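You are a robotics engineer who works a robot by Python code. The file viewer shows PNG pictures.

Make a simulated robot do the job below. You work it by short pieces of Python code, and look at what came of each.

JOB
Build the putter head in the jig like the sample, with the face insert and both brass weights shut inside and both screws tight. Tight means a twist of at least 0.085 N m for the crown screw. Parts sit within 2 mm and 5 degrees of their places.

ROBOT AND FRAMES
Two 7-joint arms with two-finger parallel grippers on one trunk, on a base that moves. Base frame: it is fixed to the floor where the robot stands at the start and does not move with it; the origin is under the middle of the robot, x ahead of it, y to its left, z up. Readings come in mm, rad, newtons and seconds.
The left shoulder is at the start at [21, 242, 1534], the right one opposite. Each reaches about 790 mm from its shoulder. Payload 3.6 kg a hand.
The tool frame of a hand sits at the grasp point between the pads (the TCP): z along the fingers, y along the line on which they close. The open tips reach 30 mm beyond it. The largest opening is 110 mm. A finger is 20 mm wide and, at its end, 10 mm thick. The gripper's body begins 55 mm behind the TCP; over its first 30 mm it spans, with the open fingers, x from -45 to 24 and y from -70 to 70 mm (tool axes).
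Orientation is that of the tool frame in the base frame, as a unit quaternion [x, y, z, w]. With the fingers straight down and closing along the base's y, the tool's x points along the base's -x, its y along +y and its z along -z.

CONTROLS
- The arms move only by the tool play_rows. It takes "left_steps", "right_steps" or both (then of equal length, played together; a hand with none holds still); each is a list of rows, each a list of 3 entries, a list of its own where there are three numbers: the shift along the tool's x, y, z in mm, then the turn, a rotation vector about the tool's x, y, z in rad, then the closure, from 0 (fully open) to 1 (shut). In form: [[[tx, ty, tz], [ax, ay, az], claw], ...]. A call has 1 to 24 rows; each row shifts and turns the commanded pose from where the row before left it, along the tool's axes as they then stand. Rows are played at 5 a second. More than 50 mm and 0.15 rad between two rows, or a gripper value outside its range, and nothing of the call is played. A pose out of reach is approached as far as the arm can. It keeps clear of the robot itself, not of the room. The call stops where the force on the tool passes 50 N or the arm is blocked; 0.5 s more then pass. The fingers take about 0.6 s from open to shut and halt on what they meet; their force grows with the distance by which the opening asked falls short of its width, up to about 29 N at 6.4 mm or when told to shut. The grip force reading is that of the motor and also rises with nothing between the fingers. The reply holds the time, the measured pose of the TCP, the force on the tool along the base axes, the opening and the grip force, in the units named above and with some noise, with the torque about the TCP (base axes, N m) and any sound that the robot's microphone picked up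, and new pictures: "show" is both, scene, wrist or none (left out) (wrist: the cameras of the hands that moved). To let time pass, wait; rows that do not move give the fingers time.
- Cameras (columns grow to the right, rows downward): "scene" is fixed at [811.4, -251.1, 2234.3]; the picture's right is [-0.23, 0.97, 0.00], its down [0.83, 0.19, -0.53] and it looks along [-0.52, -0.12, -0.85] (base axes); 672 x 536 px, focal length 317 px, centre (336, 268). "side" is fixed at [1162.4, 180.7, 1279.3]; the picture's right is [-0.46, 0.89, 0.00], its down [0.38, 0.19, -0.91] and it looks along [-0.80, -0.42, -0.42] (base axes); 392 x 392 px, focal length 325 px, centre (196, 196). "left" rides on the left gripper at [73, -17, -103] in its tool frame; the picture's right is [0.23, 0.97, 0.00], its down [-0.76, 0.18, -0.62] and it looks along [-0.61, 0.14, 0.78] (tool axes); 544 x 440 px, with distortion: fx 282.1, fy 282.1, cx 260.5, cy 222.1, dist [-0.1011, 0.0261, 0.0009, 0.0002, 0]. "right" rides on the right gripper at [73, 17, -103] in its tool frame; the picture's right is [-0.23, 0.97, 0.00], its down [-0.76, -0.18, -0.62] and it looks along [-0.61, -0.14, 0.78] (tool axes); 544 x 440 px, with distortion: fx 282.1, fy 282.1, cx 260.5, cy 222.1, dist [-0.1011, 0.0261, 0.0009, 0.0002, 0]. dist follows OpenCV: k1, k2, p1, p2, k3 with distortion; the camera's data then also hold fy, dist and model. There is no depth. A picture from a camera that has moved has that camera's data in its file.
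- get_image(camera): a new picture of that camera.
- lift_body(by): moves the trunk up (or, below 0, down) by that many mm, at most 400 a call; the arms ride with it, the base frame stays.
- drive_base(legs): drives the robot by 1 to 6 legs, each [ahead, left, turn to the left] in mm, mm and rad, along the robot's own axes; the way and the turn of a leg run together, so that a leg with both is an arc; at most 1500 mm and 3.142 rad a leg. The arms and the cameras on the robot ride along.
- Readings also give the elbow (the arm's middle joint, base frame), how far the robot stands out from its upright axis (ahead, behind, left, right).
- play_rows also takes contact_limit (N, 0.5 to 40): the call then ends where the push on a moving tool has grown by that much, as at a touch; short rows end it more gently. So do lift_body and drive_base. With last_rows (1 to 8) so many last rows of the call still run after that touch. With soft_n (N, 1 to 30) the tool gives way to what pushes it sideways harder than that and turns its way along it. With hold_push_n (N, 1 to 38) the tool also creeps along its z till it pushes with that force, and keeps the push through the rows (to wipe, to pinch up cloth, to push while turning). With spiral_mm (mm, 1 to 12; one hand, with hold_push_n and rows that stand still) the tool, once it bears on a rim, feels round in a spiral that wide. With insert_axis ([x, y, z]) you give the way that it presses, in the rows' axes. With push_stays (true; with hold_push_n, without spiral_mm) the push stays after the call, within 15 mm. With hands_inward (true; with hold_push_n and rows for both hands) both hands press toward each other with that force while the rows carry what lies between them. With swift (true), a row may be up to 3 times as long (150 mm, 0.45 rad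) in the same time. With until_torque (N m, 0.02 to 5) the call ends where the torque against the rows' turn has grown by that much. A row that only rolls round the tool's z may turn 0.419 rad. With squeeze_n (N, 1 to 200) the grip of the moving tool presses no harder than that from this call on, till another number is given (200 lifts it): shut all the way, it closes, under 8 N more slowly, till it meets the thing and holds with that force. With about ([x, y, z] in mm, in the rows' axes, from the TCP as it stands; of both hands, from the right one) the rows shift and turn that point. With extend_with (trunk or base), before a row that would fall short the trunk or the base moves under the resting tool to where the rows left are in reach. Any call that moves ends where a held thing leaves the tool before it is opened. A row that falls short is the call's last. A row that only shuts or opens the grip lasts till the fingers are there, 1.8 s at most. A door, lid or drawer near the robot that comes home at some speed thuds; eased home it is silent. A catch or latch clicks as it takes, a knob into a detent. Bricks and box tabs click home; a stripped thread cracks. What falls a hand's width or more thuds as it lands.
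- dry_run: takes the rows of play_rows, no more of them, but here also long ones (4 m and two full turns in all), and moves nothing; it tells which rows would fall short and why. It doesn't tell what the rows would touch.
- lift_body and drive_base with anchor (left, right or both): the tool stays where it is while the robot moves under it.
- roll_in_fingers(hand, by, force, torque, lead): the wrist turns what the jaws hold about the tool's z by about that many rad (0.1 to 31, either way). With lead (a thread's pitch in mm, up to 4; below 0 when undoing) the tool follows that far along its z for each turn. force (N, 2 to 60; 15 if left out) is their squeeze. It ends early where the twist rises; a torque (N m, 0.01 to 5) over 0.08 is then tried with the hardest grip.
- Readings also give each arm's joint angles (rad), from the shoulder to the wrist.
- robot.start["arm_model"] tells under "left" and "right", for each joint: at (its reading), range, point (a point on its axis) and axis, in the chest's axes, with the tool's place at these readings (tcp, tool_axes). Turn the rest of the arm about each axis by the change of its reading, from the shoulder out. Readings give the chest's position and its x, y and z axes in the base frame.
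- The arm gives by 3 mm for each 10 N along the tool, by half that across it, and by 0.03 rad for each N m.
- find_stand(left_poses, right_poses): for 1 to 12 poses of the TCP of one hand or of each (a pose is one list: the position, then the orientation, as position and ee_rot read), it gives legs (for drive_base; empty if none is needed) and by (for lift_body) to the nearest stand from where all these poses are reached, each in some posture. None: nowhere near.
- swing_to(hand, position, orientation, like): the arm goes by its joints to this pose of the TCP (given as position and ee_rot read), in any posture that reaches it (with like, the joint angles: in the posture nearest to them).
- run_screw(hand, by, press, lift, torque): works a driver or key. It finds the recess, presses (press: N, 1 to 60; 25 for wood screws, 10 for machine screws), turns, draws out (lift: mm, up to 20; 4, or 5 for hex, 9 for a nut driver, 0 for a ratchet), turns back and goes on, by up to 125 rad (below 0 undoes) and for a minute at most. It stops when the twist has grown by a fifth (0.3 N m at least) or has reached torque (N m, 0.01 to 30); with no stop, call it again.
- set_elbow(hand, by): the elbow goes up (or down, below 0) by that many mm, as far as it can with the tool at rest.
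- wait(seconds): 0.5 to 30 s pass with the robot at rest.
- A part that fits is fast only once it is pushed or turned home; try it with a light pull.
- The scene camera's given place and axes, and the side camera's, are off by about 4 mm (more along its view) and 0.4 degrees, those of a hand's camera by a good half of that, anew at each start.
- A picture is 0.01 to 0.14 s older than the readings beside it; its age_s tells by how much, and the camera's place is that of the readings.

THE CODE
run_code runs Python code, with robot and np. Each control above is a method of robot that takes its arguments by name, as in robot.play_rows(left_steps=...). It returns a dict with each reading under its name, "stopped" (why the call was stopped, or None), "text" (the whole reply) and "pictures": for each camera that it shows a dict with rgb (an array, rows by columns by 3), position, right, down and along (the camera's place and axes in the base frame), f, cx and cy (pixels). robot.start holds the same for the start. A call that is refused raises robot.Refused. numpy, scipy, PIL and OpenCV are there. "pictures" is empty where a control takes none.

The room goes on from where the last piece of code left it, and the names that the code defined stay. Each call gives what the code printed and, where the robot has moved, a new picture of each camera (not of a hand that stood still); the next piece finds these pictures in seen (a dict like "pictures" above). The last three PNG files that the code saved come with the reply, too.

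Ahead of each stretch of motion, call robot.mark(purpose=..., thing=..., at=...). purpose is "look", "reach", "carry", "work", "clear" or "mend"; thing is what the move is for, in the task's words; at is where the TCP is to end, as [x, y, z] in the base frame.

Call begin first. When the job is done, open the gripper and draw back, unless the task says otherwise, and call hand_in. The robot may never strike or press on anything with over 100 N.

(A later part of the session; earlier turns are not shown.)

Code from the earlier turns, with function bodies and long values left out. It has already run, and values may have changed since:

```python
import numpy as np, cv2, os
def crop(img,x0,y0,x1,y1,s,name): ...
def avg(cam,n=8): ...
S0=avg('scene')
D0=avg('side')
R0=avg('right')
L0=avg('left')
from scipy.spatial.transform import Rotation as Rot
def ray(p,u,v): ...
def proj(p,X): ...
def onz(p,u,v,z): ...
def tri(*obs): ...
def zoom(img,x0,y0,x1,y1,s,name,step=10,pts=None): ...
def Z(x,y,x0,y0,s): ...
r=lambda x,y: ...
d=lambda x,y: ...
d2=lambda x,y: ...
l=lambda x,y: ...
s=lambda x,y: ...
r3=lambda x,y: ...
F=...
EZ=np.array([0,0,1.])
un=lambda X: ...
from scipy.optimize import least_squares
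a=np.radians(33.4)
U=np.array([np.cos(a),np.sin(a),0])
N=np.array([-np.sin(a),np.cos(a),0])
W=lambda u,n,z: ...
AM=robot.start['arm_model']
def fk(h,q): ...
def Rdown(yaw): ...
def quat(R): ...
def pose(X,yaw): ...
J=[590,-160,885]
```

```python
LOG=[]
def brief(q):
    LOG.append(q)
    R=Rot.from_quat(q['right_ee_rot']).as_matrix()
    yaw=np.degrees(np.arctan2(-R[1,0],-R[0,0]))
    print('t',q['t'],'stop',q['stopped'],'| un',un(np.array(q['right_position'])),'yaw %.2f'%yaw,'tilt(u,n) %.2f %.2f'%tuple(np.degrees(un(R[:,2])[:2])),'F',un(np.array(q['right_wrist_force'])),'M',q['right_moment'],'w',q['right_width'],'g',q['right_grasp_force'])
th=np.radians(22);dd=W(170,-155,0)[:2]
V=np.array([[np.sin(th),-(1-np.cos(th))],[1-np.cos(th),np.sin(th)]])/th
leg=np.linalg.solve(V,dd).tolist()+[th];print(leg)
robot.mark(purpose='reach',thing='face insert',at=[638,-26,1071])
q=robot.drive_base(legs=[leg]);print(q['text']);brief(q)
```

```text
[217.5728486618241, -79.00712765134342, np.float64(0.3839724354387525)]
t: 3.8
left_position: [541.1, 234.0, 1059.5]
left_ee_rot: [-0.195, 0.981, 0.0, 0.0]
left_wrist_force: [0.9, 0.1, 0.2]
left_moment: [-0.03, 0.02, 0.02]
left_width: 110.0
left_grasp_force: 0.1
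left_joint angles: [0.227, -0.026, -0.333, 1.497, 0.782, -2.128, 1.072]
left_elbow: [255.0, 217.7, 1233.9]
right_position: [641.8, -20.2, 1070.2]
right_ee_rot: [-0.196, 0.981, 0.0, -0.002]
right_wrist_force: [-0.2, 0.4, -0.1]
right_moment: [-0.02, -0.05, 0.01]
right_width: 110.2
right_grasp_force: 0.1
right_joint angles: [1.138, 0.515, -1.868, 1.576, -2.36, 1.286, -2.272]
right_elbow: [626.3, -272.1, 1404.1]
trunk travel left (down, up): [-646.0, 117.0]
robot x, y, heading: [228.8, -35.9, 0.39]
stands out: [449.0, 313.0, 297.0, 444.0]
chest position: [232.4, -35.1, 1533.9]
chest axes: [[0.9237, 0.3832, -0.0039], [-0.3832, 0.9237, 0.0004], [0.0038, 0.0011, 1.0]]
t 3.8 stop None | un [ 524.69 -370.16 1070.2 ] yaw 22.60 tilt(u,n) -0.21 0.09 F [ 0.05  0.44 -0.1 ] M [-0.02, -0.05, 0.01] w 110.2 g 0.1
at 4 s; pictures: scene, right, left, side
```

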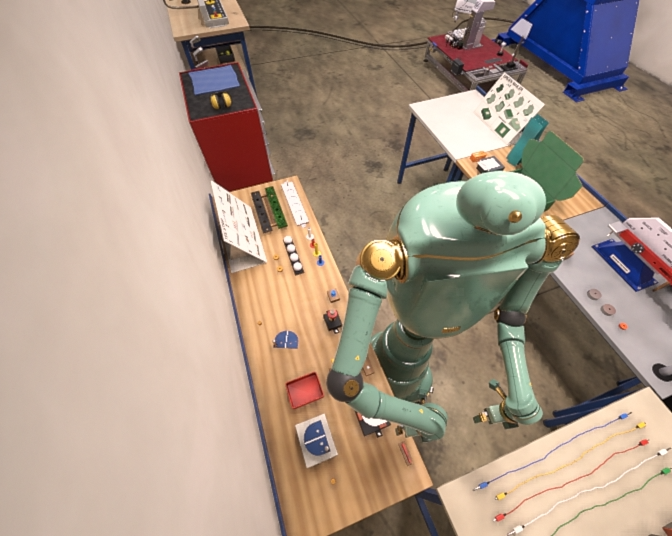

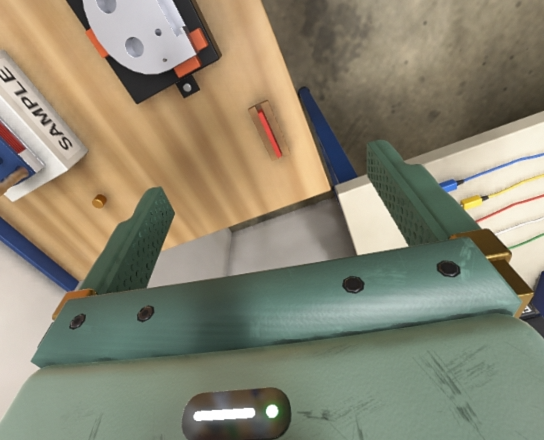

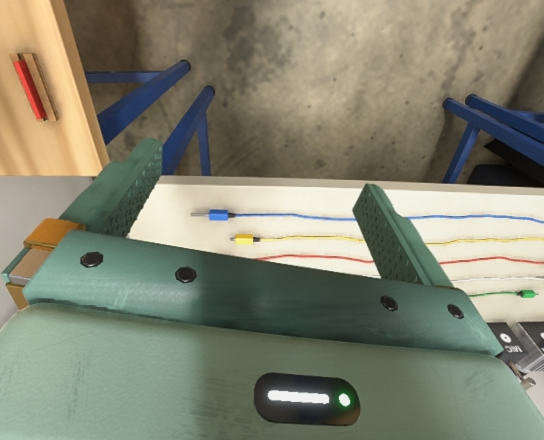

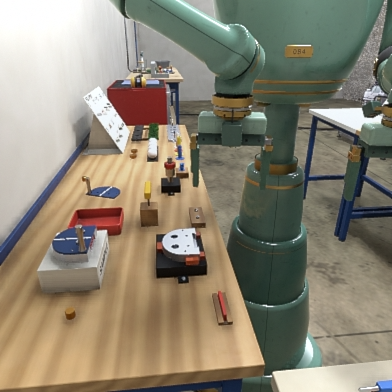

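```python
R1=avg('right',6);L1=avg('left',6);D1=avg('side',6)
CAMR=np.array([73,17,-103.])
def camR(p):
    M=np.array([p['right'],p['down'],p['along']]).T;u_,_,vt=np.linalg.svd(M);return u_@vt
MOUNT=Rdown(0).T@camR(R0)
def tool_from_cam(p):
    R=camR(p)@MOUNT.T;return p['position']-R@CAMR,R
print(MOUNT.T.round(4).tolist())
print(tool_from_cam(R1)[0],tool_from_cam(seen['right'])[0],q['right_position'])
zoom(R1['rgb'],60,0,310,170,5,'a.png')
zoom(R1['rgb'],0,40,120,220,6,'b.png')
zoom(L1['rgb'],0,40,80,140,10,'c.png')
```

```text
[[-0.2277, 0.9737, -0.0001], [-0.7616, -0.1781, -0.623], [-0.6067, -0.1418, 0.7822]]
[ 642.62  -21.19 1070.36] [ 642.62  -21.19 1070.36] [641.8, -20.2, 1070.2]
at 4 s; pictures: a.png, b.png, c.png
```

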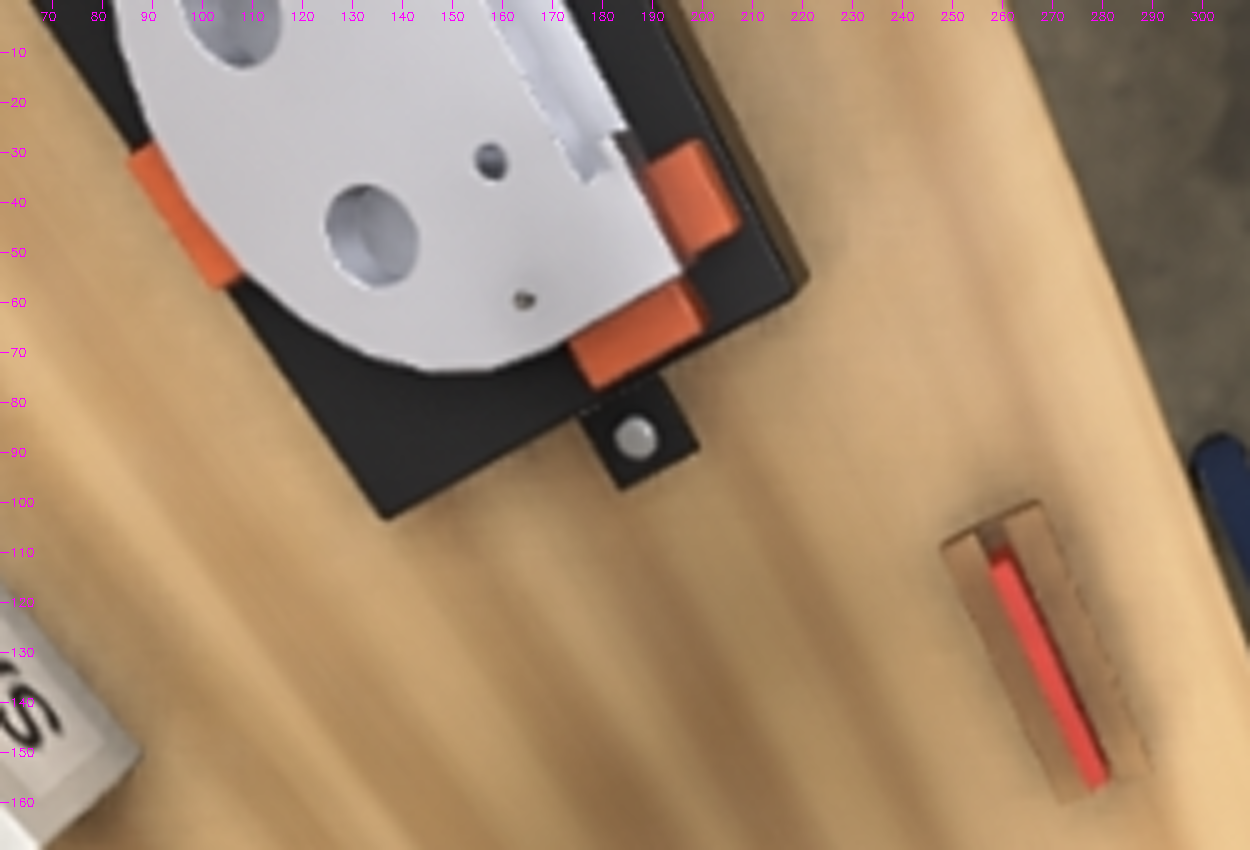

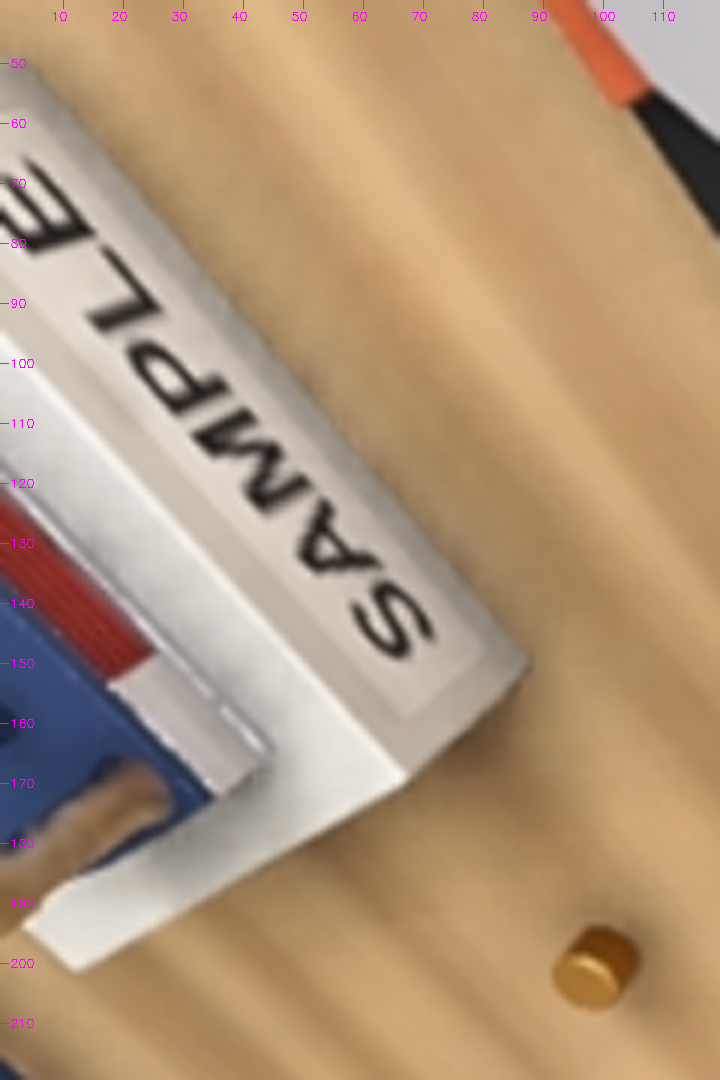

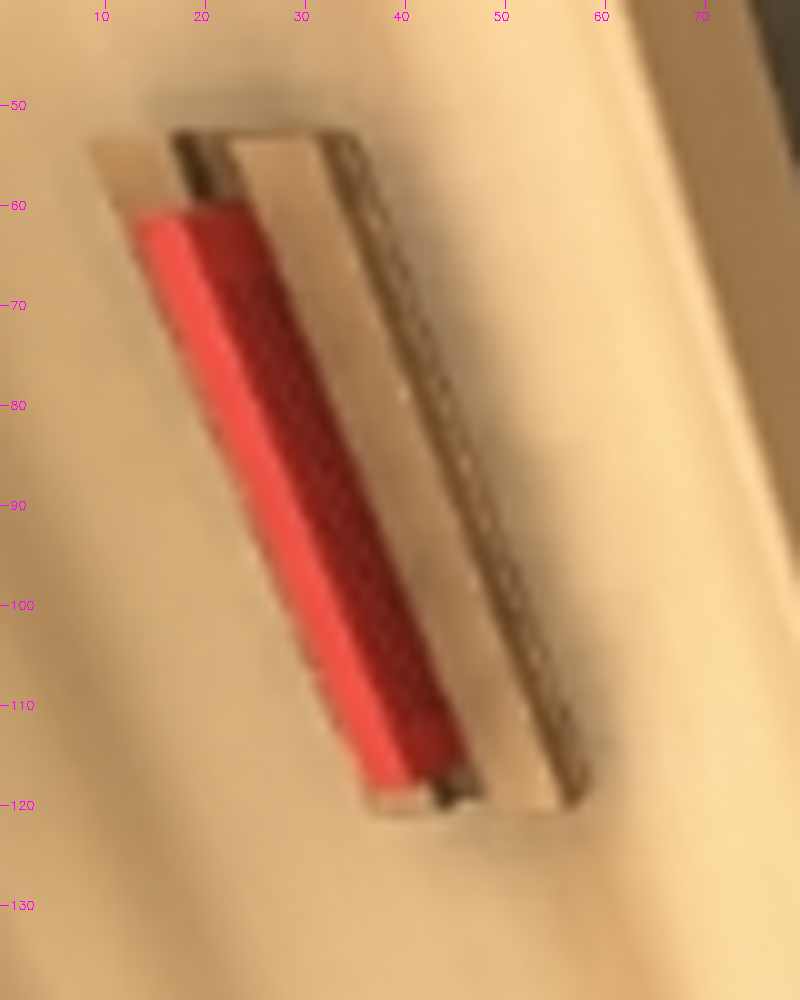

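```python
robot.mark(purpose='reach',thing='face insert',at=[642,-21,1070])
q=robot.lift_body(by=-240,anchor='right');print(q['text']);brief(q)
r1=lambda x,y:(R1,*Z(x,y,60,0,5)); r1b=lambda x,y:(R1,*Z(x,y,0,40,6)); l1=lambda x,y:(L1,*Z(x,y,0,40,10))
for k,v in {'insA':[r1(1002,563),l1(160,214),d(626,848)],'insB':[r1(1101,785),l1(393,792),d(666,1015)],'w1':[r1b(587,980),d2(281,1020),s(465,1056)],
 'pocketB':[r1(372,236),r(603,764)],'holeB':[r1(491,161),r(729,670)],'cornerB':[r1(682,270),r(970,700)],'jigfar':[r1(387,521),r(600,935)]}.items():
    X,e=tri(*v);print(k,un(X),e)
```

```text
t: 7.8
left_position: [542.2, 235.2, 818.7]
left_ee_rot: [-0.195, 0.981, 0.0, 0.0]
left_wrist_force: [0.2, 0.2, -0.9]
left_moment: [0.02, 0.0, -0.02]
left_width: 110.0
left_grasp_force: 0.1
left_joint angles: [0.215, -0.031, -0.325, 1.599, 0.777, -2.173, 1.091]
left_elbow: [252.3, 219.2, 988.9]
right_position: [640.5, -20.6, 1071.3]
right_ee_rot: [-0.196, 0.981, 0.001, -0.001]
right_wrist_force: [-1.1, 0.1, 0.2]
right_moment: [0.01, 0.02, 0.03]
right_width: 110.2
right_grasp_force: 0.0
right_joint angles: [1.674, 0.696, -1.712, 2.079, -2.147, 1.749, -2.299]
right_elbow: [671.5, -306.7, 1295.8]
trunk travel left (down, up): [-406.0, 357.0]
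robot x, y, heading: [228.5, -35.9, 0.39]
stands out: [448.0, 313.0, 297.0, 485.0]
chest position: [253.9, -25.2, 1292.7]
chest axes: [[0.9216, 0.3818, -0.0695], [-0.3827, 0.9239, 0.0001], [0.0642, 0.0265, 0.9976]]
t 7.8 stop None | un [ 523.38 -369.78 1071.3 ] yaw 22.60 tilt(u,n) -0.06 0.15 F [-0.86  0.69  0.2 ] M [0.01, 0.02, 0.03] w 110.2 g 0.0
insA [ 555.22 -385.16  817.88] [0.47, 2.92, 2.56]
insB [ 621.48 -385.19  818.51] [0.47, 3.32, 2.95]
w1 [ 575.36 -681.01  814.95] [2.16, 1.96, 2.44]
pocketB [ 430.3  -471.99  845.72] [0.19, 0.19]
holeB [ 429.94 -441.93  845.77] [0.08, 0.08]
cornerB [ 463.93 -417.01  847.63] [0.08, 0.08]
jigfar [ 480.65 -517.46  822.87] [0.17, 0.17]
at 8 s; pictures: scene, left, side
```

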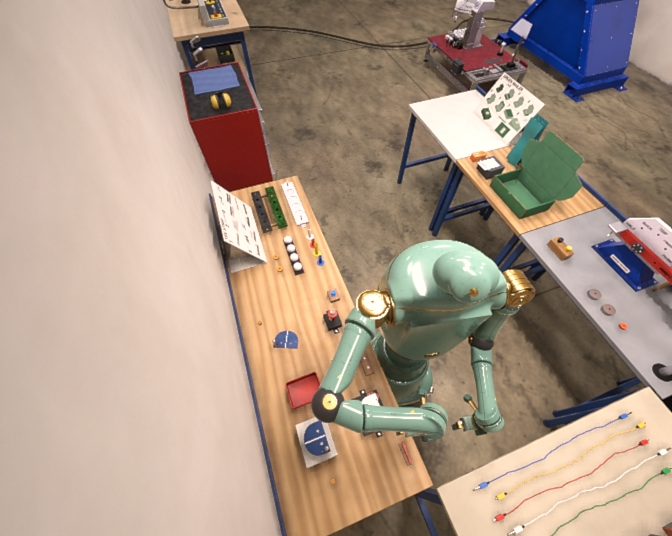

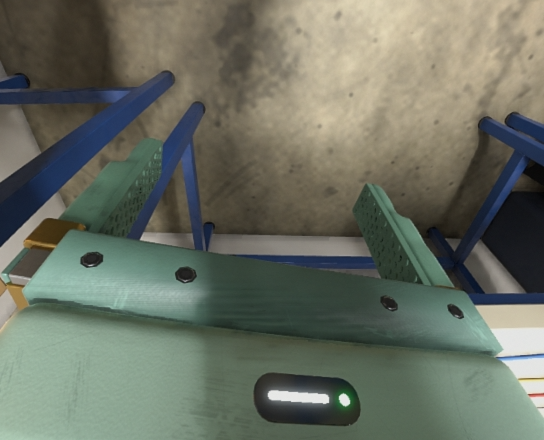

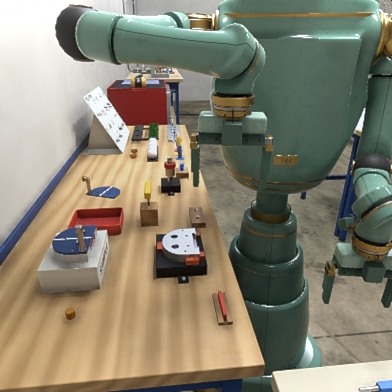

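```python
from scipy.interpolate import PchipInterpolator
from scipy.spatial.transform import Slerp
CMD={'p':np.array([641.6,-20.7,1070.6]),'R':Rdown(22.6),'w':110.}
def rows_from(ps,Rs,ws):
    p,R=CMD['p'],CMD['R'];rows=[]
    for P_,R_,w in zip(ps,Rs,ws):
        rows.append([(R.T@(P_-p)).tolist(),Rot.from_matrix(R.T@R_).as_rotvec().tolist(),float(np.clip(1-w/110,0,1))]);p,R=P_,R_
    return rows
def plan(way,R=None,w=None,step=35,n=None,rad=40,rspan=(0,1),wspan=(0,1),hold=0):
    """way: list of (u,n,z) points; corners rounded; eased timing"""
    pts=[CMD['p']]+[W(*x) for x in way]
    R=CMD['R'] if R is None else (Rdown(R) if np.isscalar(R) else R); w=CMD['w'] if w is None else w
    path=[pts[0]]
    for i in range(1,len(pts)-1):
        A,B,C=pts[i-1],pts[i],pts[i+1];la,lc=np.linalg.norm(A-B),np.linalg.norm(C-B)
        a_=B+(A-B)*min(rad/la,.5);c_=B+(C-B)*min(rad/lc,.5)
        path+=[(1-t)**2*a_+2*t*(1-t)*B+t*t*c_ for t in np.linspace(0,1,12)]
    path=np.array(path+[pts[-1]]);S=np.r_[0,np.cumsum(np.linalg.norm(np.diff(path,axis=0),axis=1)+1e-9)]
    rv=Rot.from_matrix(CMD['R'].T@R).as_rotvec();ang=np.linalg.norm(rv)
    if n is None:n=int(min(24-hold,max(1,np.ceil(S[-1]/step*1.3),np.ceil(ang/(rspan[1]-rspan[0])/0.14*1.3))))
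    v=np.minimum(1,np.minimum(np.arange(n)+.7,np.arange(n)[::-1]+.7)/max(1,n*.22));f=np.cumsum(v)/v.sum()
    ps=[np.array([np.interp(x*S[-1],S,path[:,k]) for k in range(3)]) for x in f]
    sp=lambda x,s_:float(np.clip((x-s_[0])/(s_[1]-s_[0]),0,1))
    Rs=[CMD['R']@Rot.from_rotvec(rv*sp(x,rspan)).as_matrix() for x in f]
    ws=[CMD['w']+(w-CMD['w'])*sp(x,wspan) for x in f]
    return ps+[ps[-1]]*hold,Rs+[Rs[-1]]*hold,ws+[ws[-1]]*hold
def run(pl,dry=False,**kw):
    rows=rows_from(*pl)
    if dry:
        print(len(rows),robot.dry_run(right_steps=rows)['text']);return
    q=robot.play_rows(right_steps=rows,**kw);brief(q)
    CMD.update(p=pl[0][-1].copy(),R=pl[1][-1].copy(),w=pl[2][-1])
    if q['stopped'] or 'hold_push_n' in kw or 'soft_n' in kw:
        CMD['p']=np.array(q['right_position'],float);print(q['text'])
    return q
def mark(purpose,thing,x):robot.mark(purpose=purpose,thing=thing,at=[round(float(c),1) for c in W(*x)])
def fkw(q):
    C=np.array(q['chest axes']).T;p,R,_=fk('right',q['right_joint angles']);return np.array(q['chest position'])+C@p,C@R
tgt=(588,-385,885)
pl=plan([tgt],R=33.4,w=24)
run(pl,dry=True)
mark('reach','face insert',tgt)
q=run(pl)
R2=avg('right',6)
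print(un(tool_from_cam(R2)[0]),un(fkw(q)[0]),q['right_joint angles'],q['chest position'])
zoom(R2['rgb'],180,40,360,260,5,'a.png')
```

```text
8 every row is in reach
t 9.9 stop None | un [ 587.2  -385.63  884.7 ] yaw 33.35 tilt(u,n) 0.11 -0.03 F [-0.06 -0.08  0.  ] M [0.0, 0.0, 0.0] w 23.9 g 0.0
[ 587.19 -385.29  884.22] [ 587.95 -385.39  885.4 ] [1.344, 0.513, -1.855, 1.553, -2.231, 1.356, -2.576] [253.7, -25.0, 1292.8]
at 10 s; pictures: scene, right, side, a.png
```

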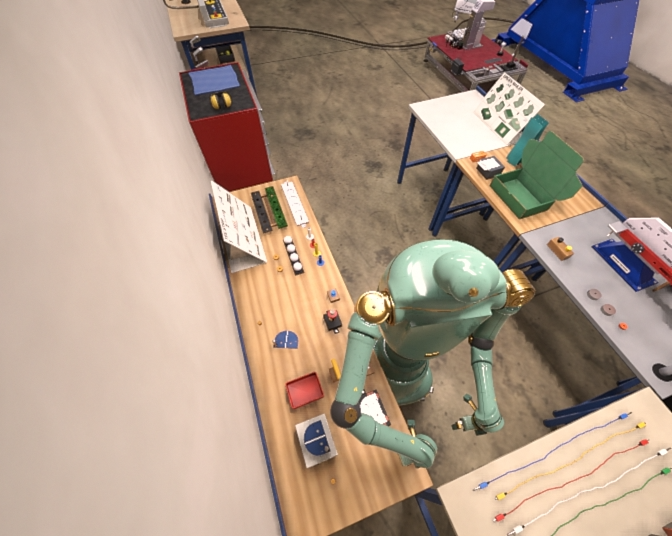

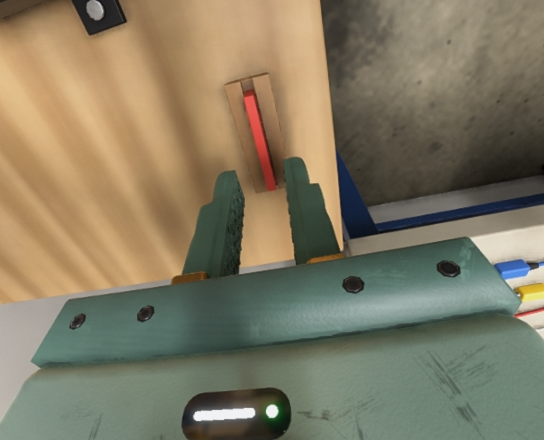

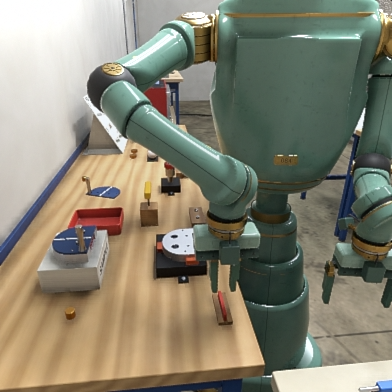

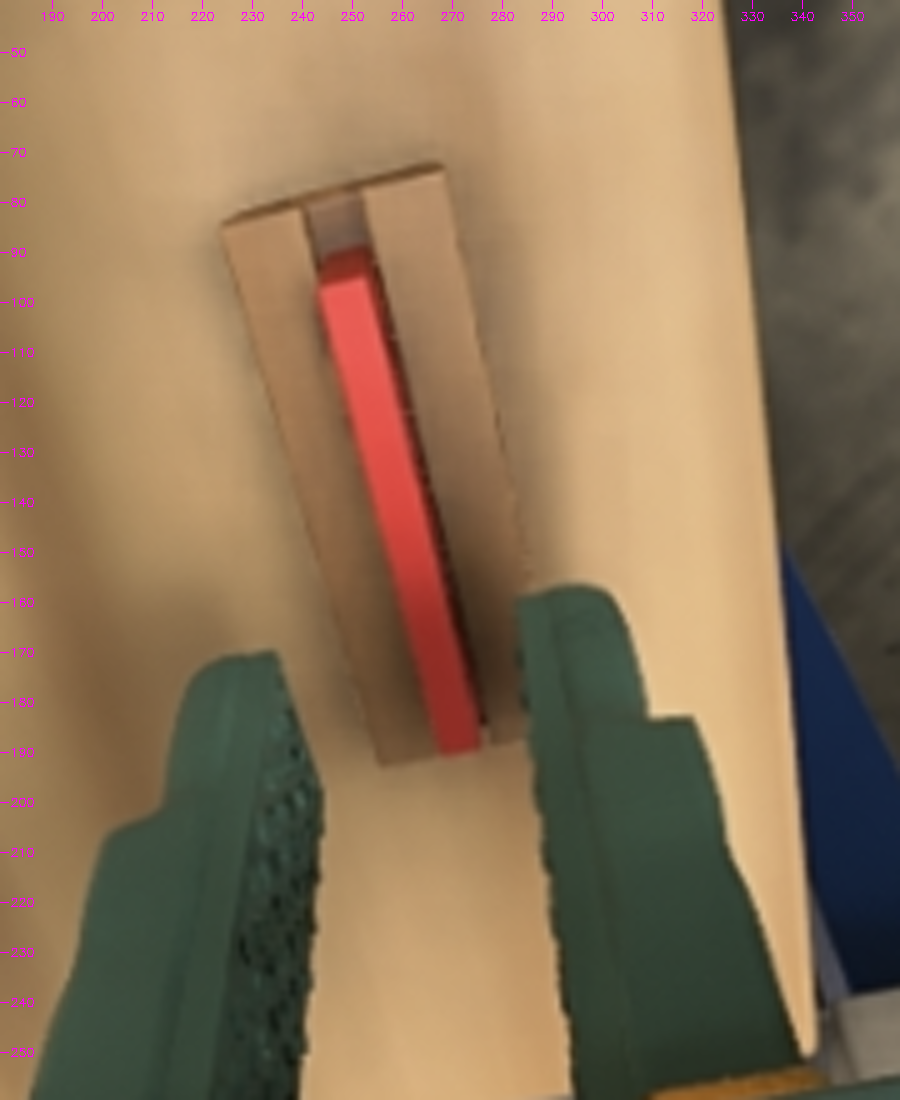

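```python
INTR={k:R0[k] for k in ['f','fy','cx','cy','dist']}
CAL=np.zeros(6)
def cam_at(p,R,cal=None):
    cal=CAL if cal is None else cal
    M=R@Rot.from_rotvec(cal[3:]).as_matrix()@MOUNT
    return dict(INTR,position=p+R@(CAMR+cal[:3]),right=M[:,0],down=M[:,1],along=M[:,2])
TC=lambda cal=None:cam_at(np.zeros(3),np.eye(3),cal)
def tips(w,cal=None):return proj(TC(cal),[[x,y*w/2,30] for y in(-1,1) for x in (10,-10)])
print(tips(110.2),tips(23.9))
zoom(R1['rgb'],130,170,190,240,12,'a.png',pts=tips(110.2))
zoom(R0['rgb'],350,125,410,195,12,'b.png',pts=tips(110.2))
zoom(R2['rgb'],210,145,320,225,10,'c.png',pts=tips(23.9))
```

```text
[[158.75 182.  ]
 [173.44 210.58]
 [364.15 138.21]
 [364.74 172.93]] [[233.95 165.13]
 [243.97 196.35]
 [278.97 155.5 ]
 [285.86 188.09]]
at 10 s; pictures: a.png, b.png, c.png
```

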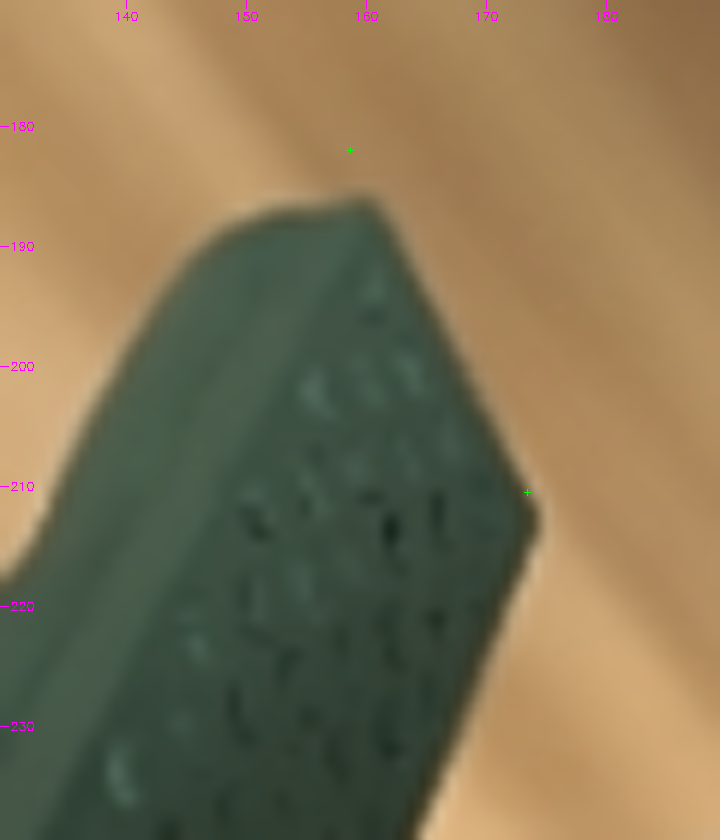

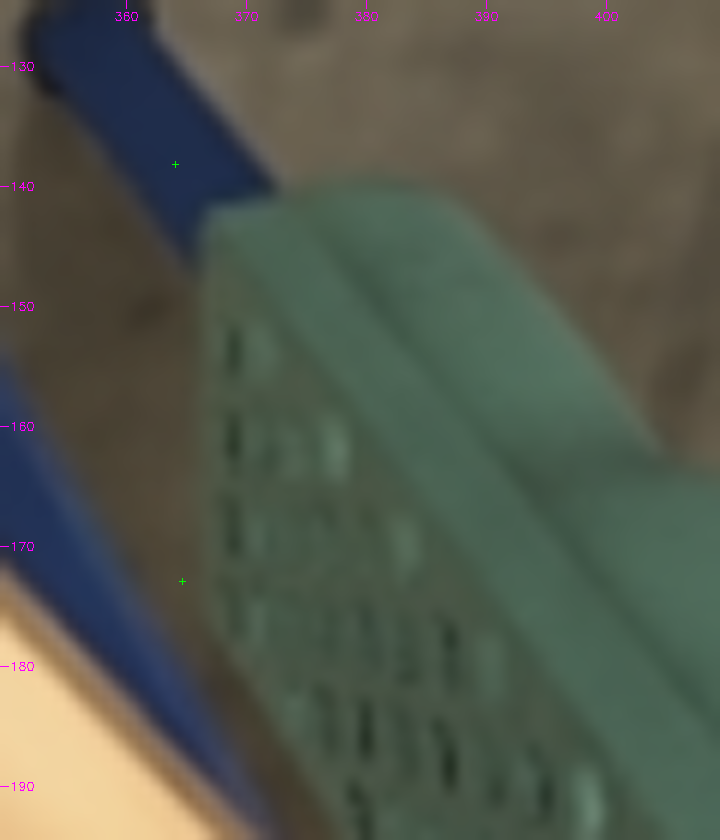

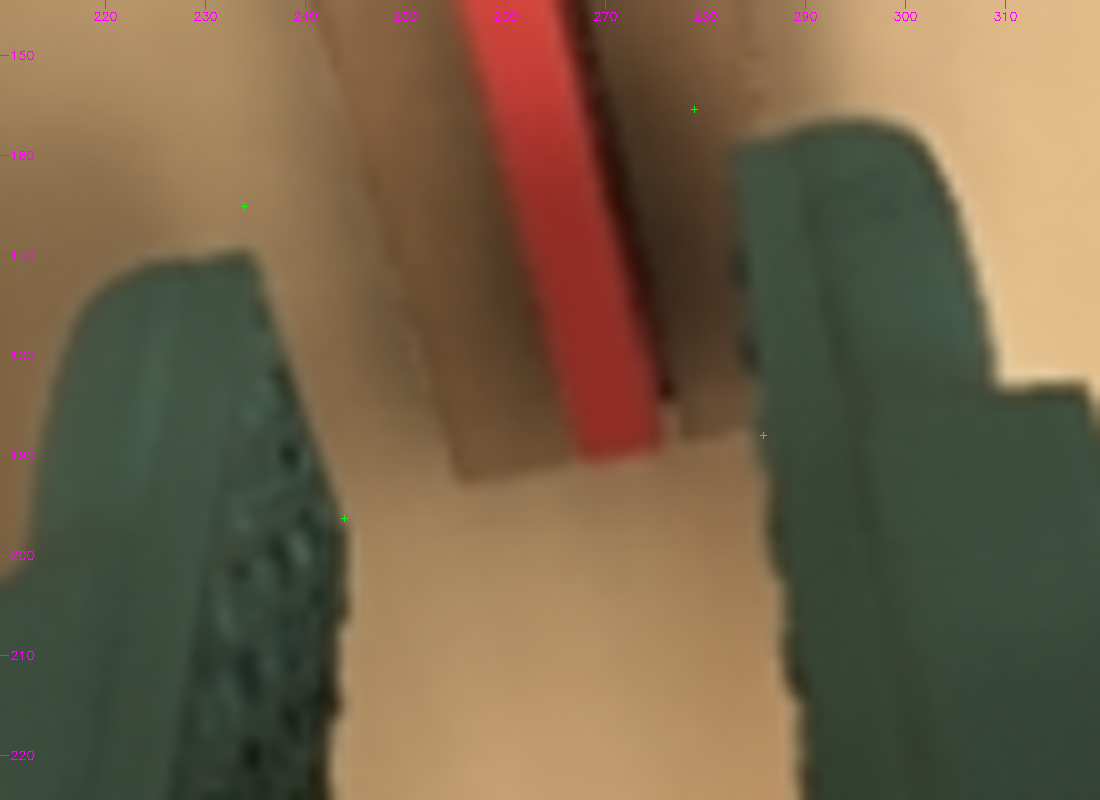

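```python
TIPOBS=[(110.2,1,-1,Z(372,193,130,170,12)),(110.2,-1,-1,Z(544,521,130,170,12)),(110.2,1,1,Z(203,210,350,125,12)),(110.2,-1,1,Z(210,622,350,125,12)),
(23.9,1,-1,Z(252,248,210,145,10)),(23.9,-1,-1,Z(350,540,210,145,10)),(23.9,1,1,Z(733,146,210,145,10))]
VIEWS={};OBS=[]
def addview(name,p,q=None,cmd=True):
    pc,Rc=tool_from_cam(p);ps=[pc]
    if q is not None:ps.append(np.array(q['right_position']))
    if cmd:ps.append(CMD['p'].copy())
    VIEWS[name]=dict(p=np.mean(ps,0),R=Rc,img=p,cmd=(CMD['p'].copy(),CMD['R'].copy()),q=q)
addview('R0',R0,robot.start,False);addview('R1',R1,LOG[0],False);addview('R2',R2,q)
r2=lambda x,y:(R2,*Z(x,y,180,40,5))
def ob(k,name,o):OBS.append((k,name,np.array(o[-2:],float)))
for k,o0,o1 in [('pocketB',r(603,764),r1(372,236)),('holeB',r(729,670),r1(491,161)),('jigfar',r(600,935),r1(387,521)),('pinB',r(789,771),r1(525,300)),('standA',r3(1079,718),r1(941,547)),('standB',r3(1115,691),r1(1039,499))]:
    ob(k,'R0',o0);ob(k,'R1',o1)
ob('standA','R2',r2(221,224));ob('standB','R2',r2(440,161))
for k,o1,o2 in [('insA',r1(1002,563),r2(343,281)),('insB',r1(1101,786),r2(461,753)),('ear1',r1(622,491),(89.5,35.5)),('ear2',r1(700,449),(126.5,22)),('standC',r1(1062,805),r2(379,767))]:
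    ob(k,'R1',o1);ob(k,'R2',o2)
PT={};VC={}
def BA(verbose=True):
    global CAL
    names=list(VIEWS);keys=sorted({k for k,_,_ in OBS if sum(k==o[0] for o in OBS)>1})
    X0=[tri(*[(cam_at(VIEWS[n]['p'],VIEWS[n]['R']),*uv) for kk,n,uv in OBS if kk==k])[0] for k in keys]
    x0=np.r_[CAL,9.5,1,30,np.zeros(6*len(names)),np.ravel(X0)]
    def cams(x):
        dv=x[9:9+6*len(names)].reshape(-1,6)
        return {n:cam_at(VIEWS[n]['p']+dv[i,:3],Rot.from_rotvec(dv[i,3:]).as_matrix()@VIEWS[n]['R'],x[:6]) for i,n in enumerate(names)},dv
    def f(x):
        C,dv=cams(x);X=dict(zip(keys,x[9+6*len(names):].reshape(-1,3)));tc=TC(x[:6])
        e=[(proj(C[n],X[k])[0]-uv)/.35 for k,n,uv in OBS if k in X]
        e+=[(proj(tc,[sx*x[6],sy*(w/2+x[7]),x[8]])[0]-uv)/.4 for w,sx,sy,uv in TIPOBS]
        e+=[x[:3]/2,x[3:6]/.004,[(x[6]-9.7)/.7,(x[7]-.5)/1,(x[8]-30)/.5],(dv/np.array([.45]*3+[.0015]*3)).ravel()]
        return np.concatenate(e)
    so=least_squares(f,x0,x_scale='jac',loss='soft_l1',f_scale=2);x=so.x;CAL=x[:6].copy()
    sd=np.sqrt(np.diag(np.linalg.inv(so.jac.T@so.jac)))
    C,dv=cams(x);VC.update(C);PT.update(zip(keys,x[9+6*len(names):].reshape(-1,3)))
    for i,n in enumerate(names):VIEWS[n]['pf']=VIEWS[n]['p']+dv[i,:3];VIEWS[n]['Rf']=Rot.from_rotvec(dv[i,3:]).as_matrix()@VIEWS[n]['R']
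    print('cal',CAL[:3],np.degrees(CAL[3:]),'sd',sd[:3],np.degrees(sd[3:6]),'pad',x[6:9],'rms',np.sqrt(np.mean(so.fun**2)).round(2),'max',np.abs(so.fun).max().round(1))
    if verbose:
        for i,k in enumerate(keys):print(k,un(PT[k]),sd[9+6*len(names)+3*i:][:3])
        for i,n in enumerate(names):print(n,un(dv[i,:3]),np.degrees(dv[i,3:]))
BA()
for xy in [(320,287),(366,276),(440,757),(481,749)]:print(un(onz(VC['R2'],*Z(*xy,180,40,5),(PT['insA'][2]+PT['insB'][2])/2)))
```

```text
cal [ 2.28 -0.21 -0.79] [0.12 0.12 0.02] sd [0.48 0.39 0.71] [0.13 0.14 0.1 ] pad [ 9.81  0.89 30.05] rms 0.44 max 1.8
ear1 [ 498.77 -468.09  801.69] [0.85 1.05 2.31]
ear2 [ 498.47 -445.1   798.12] [0.79 0.99 2.63]
holeB [ 426.25 -440.84  848.31] [0.71 0.69 1.69]
insA [ 553.93 -386.38  808.65] [ 2.91  0.69 11.11]
insB [ 617.56 -385.37  818.54] [2.44 1.15 4.42]
jigfar [ 476.56 -515.98  825.59] [1.07 0.97 2.13]
pinB [ 450.76 -448.81  849.33] [0.76 0.7  1.8 ]
pocketB [ 426.55 -470.86  848.35] [0.77 0.79 1.73]
standA [ 545.12 -399.81  802.76] [0.83 0.54 2.36]
standB [ 544.54 -372.1   801.29] [0.71 0.52 2.18]
standC [ 622.35 -398.64  810.2 ] [2.79 1.03 4.8 ]
R0 [ 0.04 -0.14  0.12] [-0.   -0.04 -0.02]
R1 [-0.39  0.1  -0.12] [-0.02  0.06 -0.02]
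R2 [ 0.34  0.06 -0.  ] [ 0.01 -0.01  0.01]
[ 552.83 -388.7   813.6 ]
[ 552.86 -383.07  813.6 ]
[ 620.6  -389.02  813.6 ]
[ 620.61 -382.93  813.6 ]
at 10 s; pictures: none, as the robot has not moved
```

```python
FIX={'D':(D0,4,.007),'S':(S0,4,.007),'L0':(L0,2.3,.0045),'L1':(L1,2.3,.0045)}
def offcam(p,dv):
    M=Rot.from_rotvec(dv[3:]).as_matrix()@camR(p);o={k:p[k] for k in ['f','fy','cx','cy','dist'] if k in p}
    return dict(o,position=p['position']+dv[:3],right=M[:,0],down=M[:,1],along=M[:,2])
nm=lambda p:[k for k,v in dict(D=D0,S=S0,L0=L0,L1=L1,R0=R0,R1=R1).items() if v is p][0]
for k,v in F.items():
    for o in v:
        if not any(a_==k and b_==nm(o[0]) for a_,b_,_ in OBS) and k not in('tablecorner','sample corner2','cornerB'):ob(k,nm(o[0]),o)
ob('insA','L1',l1(160,214));ob('insB','L1',l1(393,792));ob('w1','R1',r1b(587,980));ob('jigbolt2','R1',r1(636,438));ob('jigbolt2','R2',(95,9.7))
ob('standB','L1',l1(355,130));ob('standC','L1',l1(372,816));ob('jigfar','D',d(185,687));ob('cornerB','R1',r1(682,270));ob('cornerB','D',d(489,586))
from scipy.sparse import lil_matrix
def BA(verbose=True):
    global CAL
    names=list(VIEWS)+list(FIX);keys=sorted({k for k,_,_ in OBS if sum(k==o[0] for o in OBS)>1});nv=len(names)
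    def cams(x):
        dv=x[9:9+6*nv].reshape(-1,6)
        return {n:(cam_at(VIEWS[n]['p']+dv[i,:3],Rot.from_rotvec(dv[i,3:]).as_matrix()@VIEWS[n]['R'],x[:6]) if n in VIEWS else offcam(FIX[n][0],dv[i])) for i,n in enumerate(names)},dv
    x0=np.r_[CAL,9.8,.9,30,np.zeros(6*nv)];C,_=cams(x0)
    x0=np.r_[x0,np.ravel([tri(*[(C[n],*uv) for kk,n,uv in OBS if kk==k])[0] for k in keys])]
    sg=np.array([[.45]*3+[.0015]*3 if n in VIEWS else [FIX[n][1]]*3+[FIX[n][2]]*3 for n in names])
    G={n:([keys.index(k) for k,m,_ in OBS if m==n and k in keys],np.array([uv for k,m,uv in OBS if m==n and k in keys])) for n in names}
    TO=np.array([[w,sx,sy,*uv] for w,sx,sy,uv in TIPOBS])
    def f(x):
        C,dv=cams(x);X=x[9+6*nv:].reshape(-1,3)
        e=[((proj(C[n],X[i])-uv)/.35).ravel() for n,(i,uv) in G.items() if len(i)]
        e+=[((proj(TC(x[:6]),np.c_[TO[:,1]*x[6],TO[:,2]*(TO[:,0]/2+x[7]),np.full(len(TO),x[8])])-TO[:,3:])/.4).ravel()]
        e+=[x[:3]/2,x[3:6]/.004,[(x[6]-9.7)/.7,(x[7]-.5)/1,(x[8]-30)/.5],(dv/sg).ravel()]
        return np.concatenate(e)
    so=least_squares(f,x0,x_scale='jac',loss='soft_l1',f_scale=2);x=so.x;CAL=x[:6].copy()
    sd=np.sqrt(np.diag(np.linalg.inv(so.jac.T@so.jac)))
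    C,dv=cams(x);VC.update(C);PT.update(zip(keys,x[9+6*nv:].reshape(-1,3)))
    for i,n in enumerate(VIEWS):VIEWS[n]['pf']=VIEWS[n]['p']+dv[i,:3];VIEWS[n]['Rf']=Rot.from_rotvec(dv[i,3:]).as_matrix()@VIEWS[n]['R']
    print('cal',CAL[:3],np.degrees(CAL[3:]),'sd',sd[:3],np.degrees(sd[3:6]),'pad',x[6:9],'rms',np.sqrt(np.mean(so.fun**2)).round(2),'max',np.abs(so.fun).max().round(1))
    for k,n,uv in OBS:
        if k in keys:
            e=proj(C[n],PT[k])[0]-uv
            if np.abs(e).max()>1:print('  outlier',k,n,e)
    for i,k in enumerate(keys):
        if verbose is True or (verbose and k in verbose):print(k,un(PT[k]),sd[9+6*nv+3*i:][:3])
    for i,n in enumerate(names):
        if verbose is True or (verbose and n in verbose):print(n,un(dv[i,:3]),np.degrees(dv[i,3:]))
BA()
for xy in [(320,287),(366,276),(440,757),(481,749)]:print(un(onz(VC['R2'],*Z(*xy,180,40,5),(PT['insA'][2]+PT['insB'][2])/2)))
D2=avg('side',6);v=VIEWS['R2']
zoom(D2['rgb'],195,255,255,335,12,'a.png',pts=proj(VC['D'],[v['pf']+v['Rf']@np.array([-10,y*12.9,30]) for y in(-1,1)]+[PT['insA'],PT['insB']]))
```

```text
cal [ 2.33 -0.18 -0.69] [0.12 0.07 0.04] sd [0.43 0.36 0.68] [0.12 0.12 0.09] pad [ 9.8   0.87 30.01] rms 0.49 max 2.2
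cornerA [ 348.78 -416.51  848.29] [0.79 0.7  1.3 ]
cornerB [ 460.4  -416.62  847.39] [0.66 0.58 1.45]
crowncorner [  42.27 -663.14  800.15] [1.09 1.85 2.03]
ear1 [ 499.05 -468.22  801.34] [0.83 0.99 2.15]
ear2 [ 498.78 -445.19  797.84] [0.78 0.93 2.47]
holeA [ 382.13 -440.85  848.35] [0.81 0.64 1.23]
holeB [ 426.4  -440.86  848.17] [0.66 0.56 1.18]
hoseltop [  -6.71 -754.59  858.74] [2.23 2.47 2.89]
insA [ 552.24 -385.63  816.8 ] [0.66 0.47 1.3 ]
insB [ 618.87 -385.79  816.83] [0.8  0.53 1.21]
jigbolt [ 320.04 -456.84  805.62] [0.91 0.86 1.61]
jigbolt2 [ 489.12 -456.72  804.37] [0.67 0.68 1.33]
jigcornerlow [ 333.18 -402.09  798.85] [0.97 0.8  1.76]
jigfar [ 476.55 -515.65  826.29] [0.81 0.7  1.31]
keyA [ 172.61 -538.38  912.46] [1.78 1.57 2.05]
keyB [ 257.13 -537.93  912.62] [1.68 1.53 1.9 ]
pinA [ 358.51 -449.16  850.08] [0.79 0.66 1.24]
pinB [ 450.9  -448.84  849.47] [0.68 0.57 1.25]
pocketA [ 382.5  -470.89  848.54] [0.83 0.67 1.24]
pocketB [ 426.7  -470.99  848.03] [0.69 0.61 1.2 ]
sample corner [ 372.24 -658.13  883.85] [1.43 1.48 1.85]
sample hosel [ 469.72 -668.54  939.03] [1.34 1.43 1.68]
screw1 [ 192.08 -397.29  819.22] [0.74 0.85 1.85]
screw2 [ 236.48 -397.15  819.65] [0.76 0.77 1.71]
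standA [ 545.5  -399.93  802.42] [0.77 0.51 1.87]
standB [ 545.52 -372.22  798.55] [0.67 0.5  1.48]
standC [ 625.72 -399.66  805.08] [0.99 0.55 1.49]
w1 [ 573.19 -681.63  811.96] [1.13 1.05 1.45]
w2 [-137.04 -799.58  810.57] [2.67 3.01 3.53]
R0 [ 0.05 -0.02  0.05] [-0.01 -0.01  0.01]
R1 [-0.39  0.1   0.08] [-0.01  0.05 -0.03]
R2 [ 0.58 -0.07 -0.11] [ 0.02 -0.03 -0.01]
D [1.69 0.77 0.46] [0.15 0.01 0.18]
S [-0.88  1.   -3.93] [-0.03  0.05  0.31]
L0 [-4.02  0.96  0.72] [-0.14  0.2  -0.14]
L1 [-2.47 -1.9  -0.32] [-0.28  0.19 -0.08]
[ 552.38 -388.41  816.82]
[ 552.42 -382.89  816.82]
[ 618.88 -388.78  816.82]
[ 618.89 -382.8   816.82]
at 10 s; pictures: a.png
```

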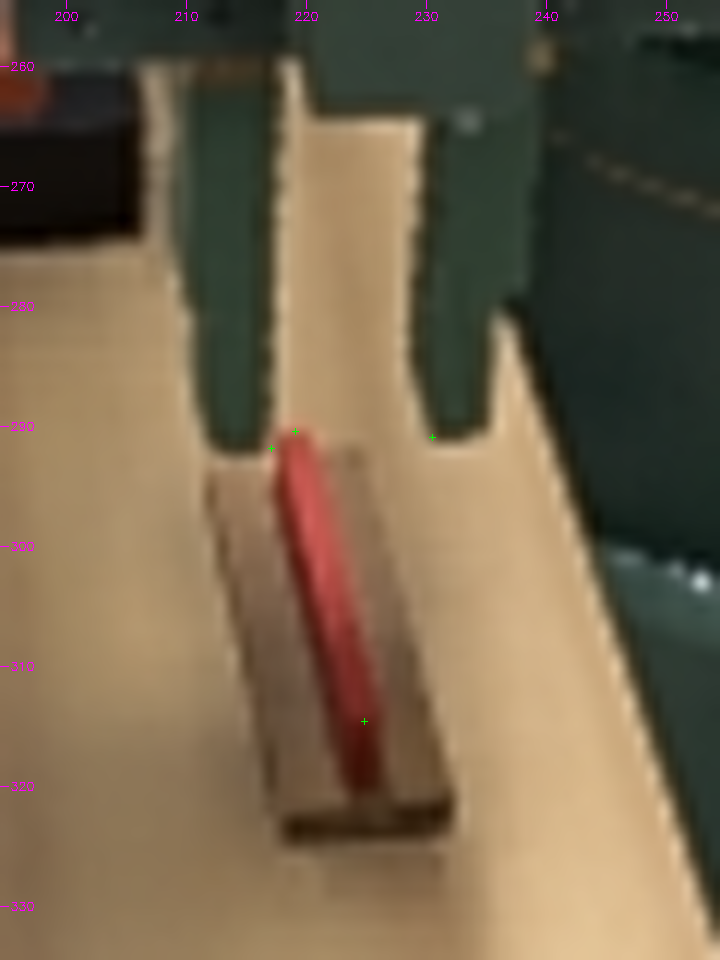

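```python
tgt=(585.6,-385.4,840.2)
mark('reach','face insert',tgt)
q=run(plan([tgt],w=16,n=4))
R3=avg('right',4);addview('R3',R3,q)
c=cam_at(VIEWS['R3']['p'],VIEWS['R3']['R'])
zoom(R3['rgb'],195,80,335,250,6,'a.png',pts=proj(c,[PT[k] for k in['insA','insB','standA','standB','standC']]))
```

```text
t 11.1 stop None | un [ 585.45 -385.19  841.2 ] yaw 33.35 tilt(u,n) 0.00 0.00 F [-1.11  0.13  0.  ] M [-0.02, -0.03, -0.02] w 17.5 g 0.0
at 11 s; pictures: scene, right, side, a.png
```

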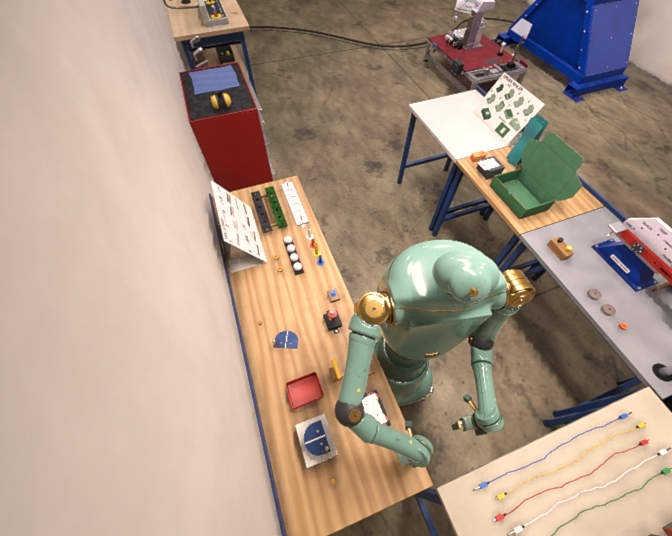

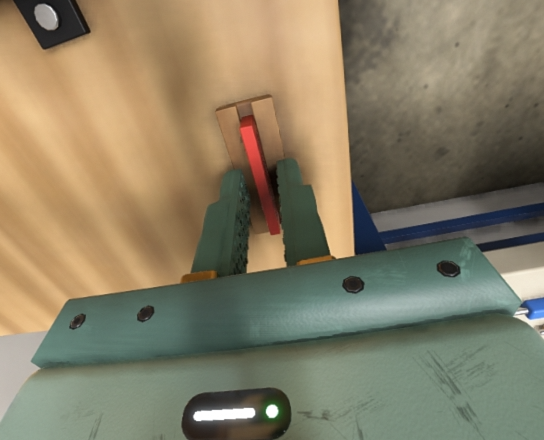

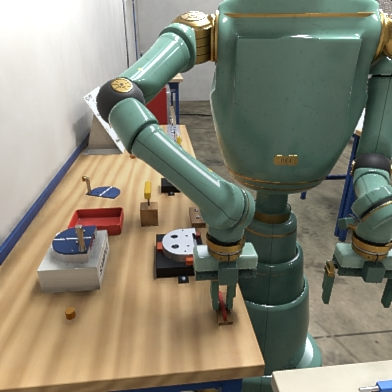

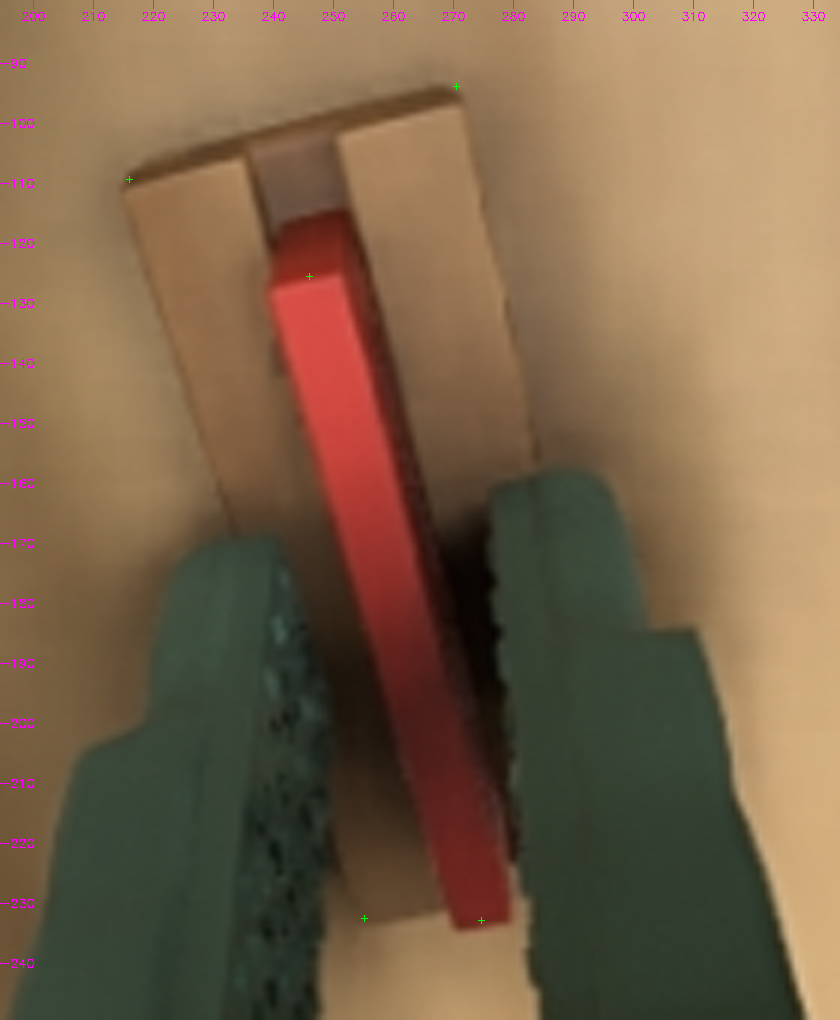

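```python
r3_=lambda x,y:Z(x,y,195,80,6)
for k,xy in dict(insA=(308,280),insB=(483,926),standA=(121,186),standB=(455,85),standC=(361,926)).items():ob(k,'R3',r3_(*xy))
ob('jigbolt2','R3',(45.6,16.2))
def grip(w,**kw):return run(([CMD['p']],[CMD['R']],[w]),**kw)
q=grip(0,squeeze_n=22)
if 1.5<q['right_width']<8:
    tgt=(404.5,-423.3,901)
    mark('carry','face insert',tgt)
    q=run(plan([(585.6,-385.4,908),tgt],rad=45))
    R4=avg('right',8);addview('R4',R4,q)
    c=cam_at(VIEWS['R4']['p'],VIEWS['R4']['R'])
    zoom(R4['rgb'],130,40,340,270,5,'a.png',pts=proj(c,[PT[k] for k in['pocketA','pocketB','holeA','holeB','pinA','pinB','cornerA','cornerB']]))
```

```text
t 11.9 stop None | un [ 585.7  -385.36  841.2 ] yaw 33.35 tilt(u,n) 0.00 0.00 F [0.11 0.89 0.3 ] M [0.01, 0.0, -0.02] w 5.0 g 26.1
t 14.1 stop None | un [ 404.16 -422.69  902.8 ] yaw 33.24 tilt(u,n) 0.00 0.00 F [ 0.03 -0.14 -0.4 ] M [-0.01, 0.01, -0.01] w 4.9 g 26.5
at 14 s; pictures: scene, right, side, a.png
```

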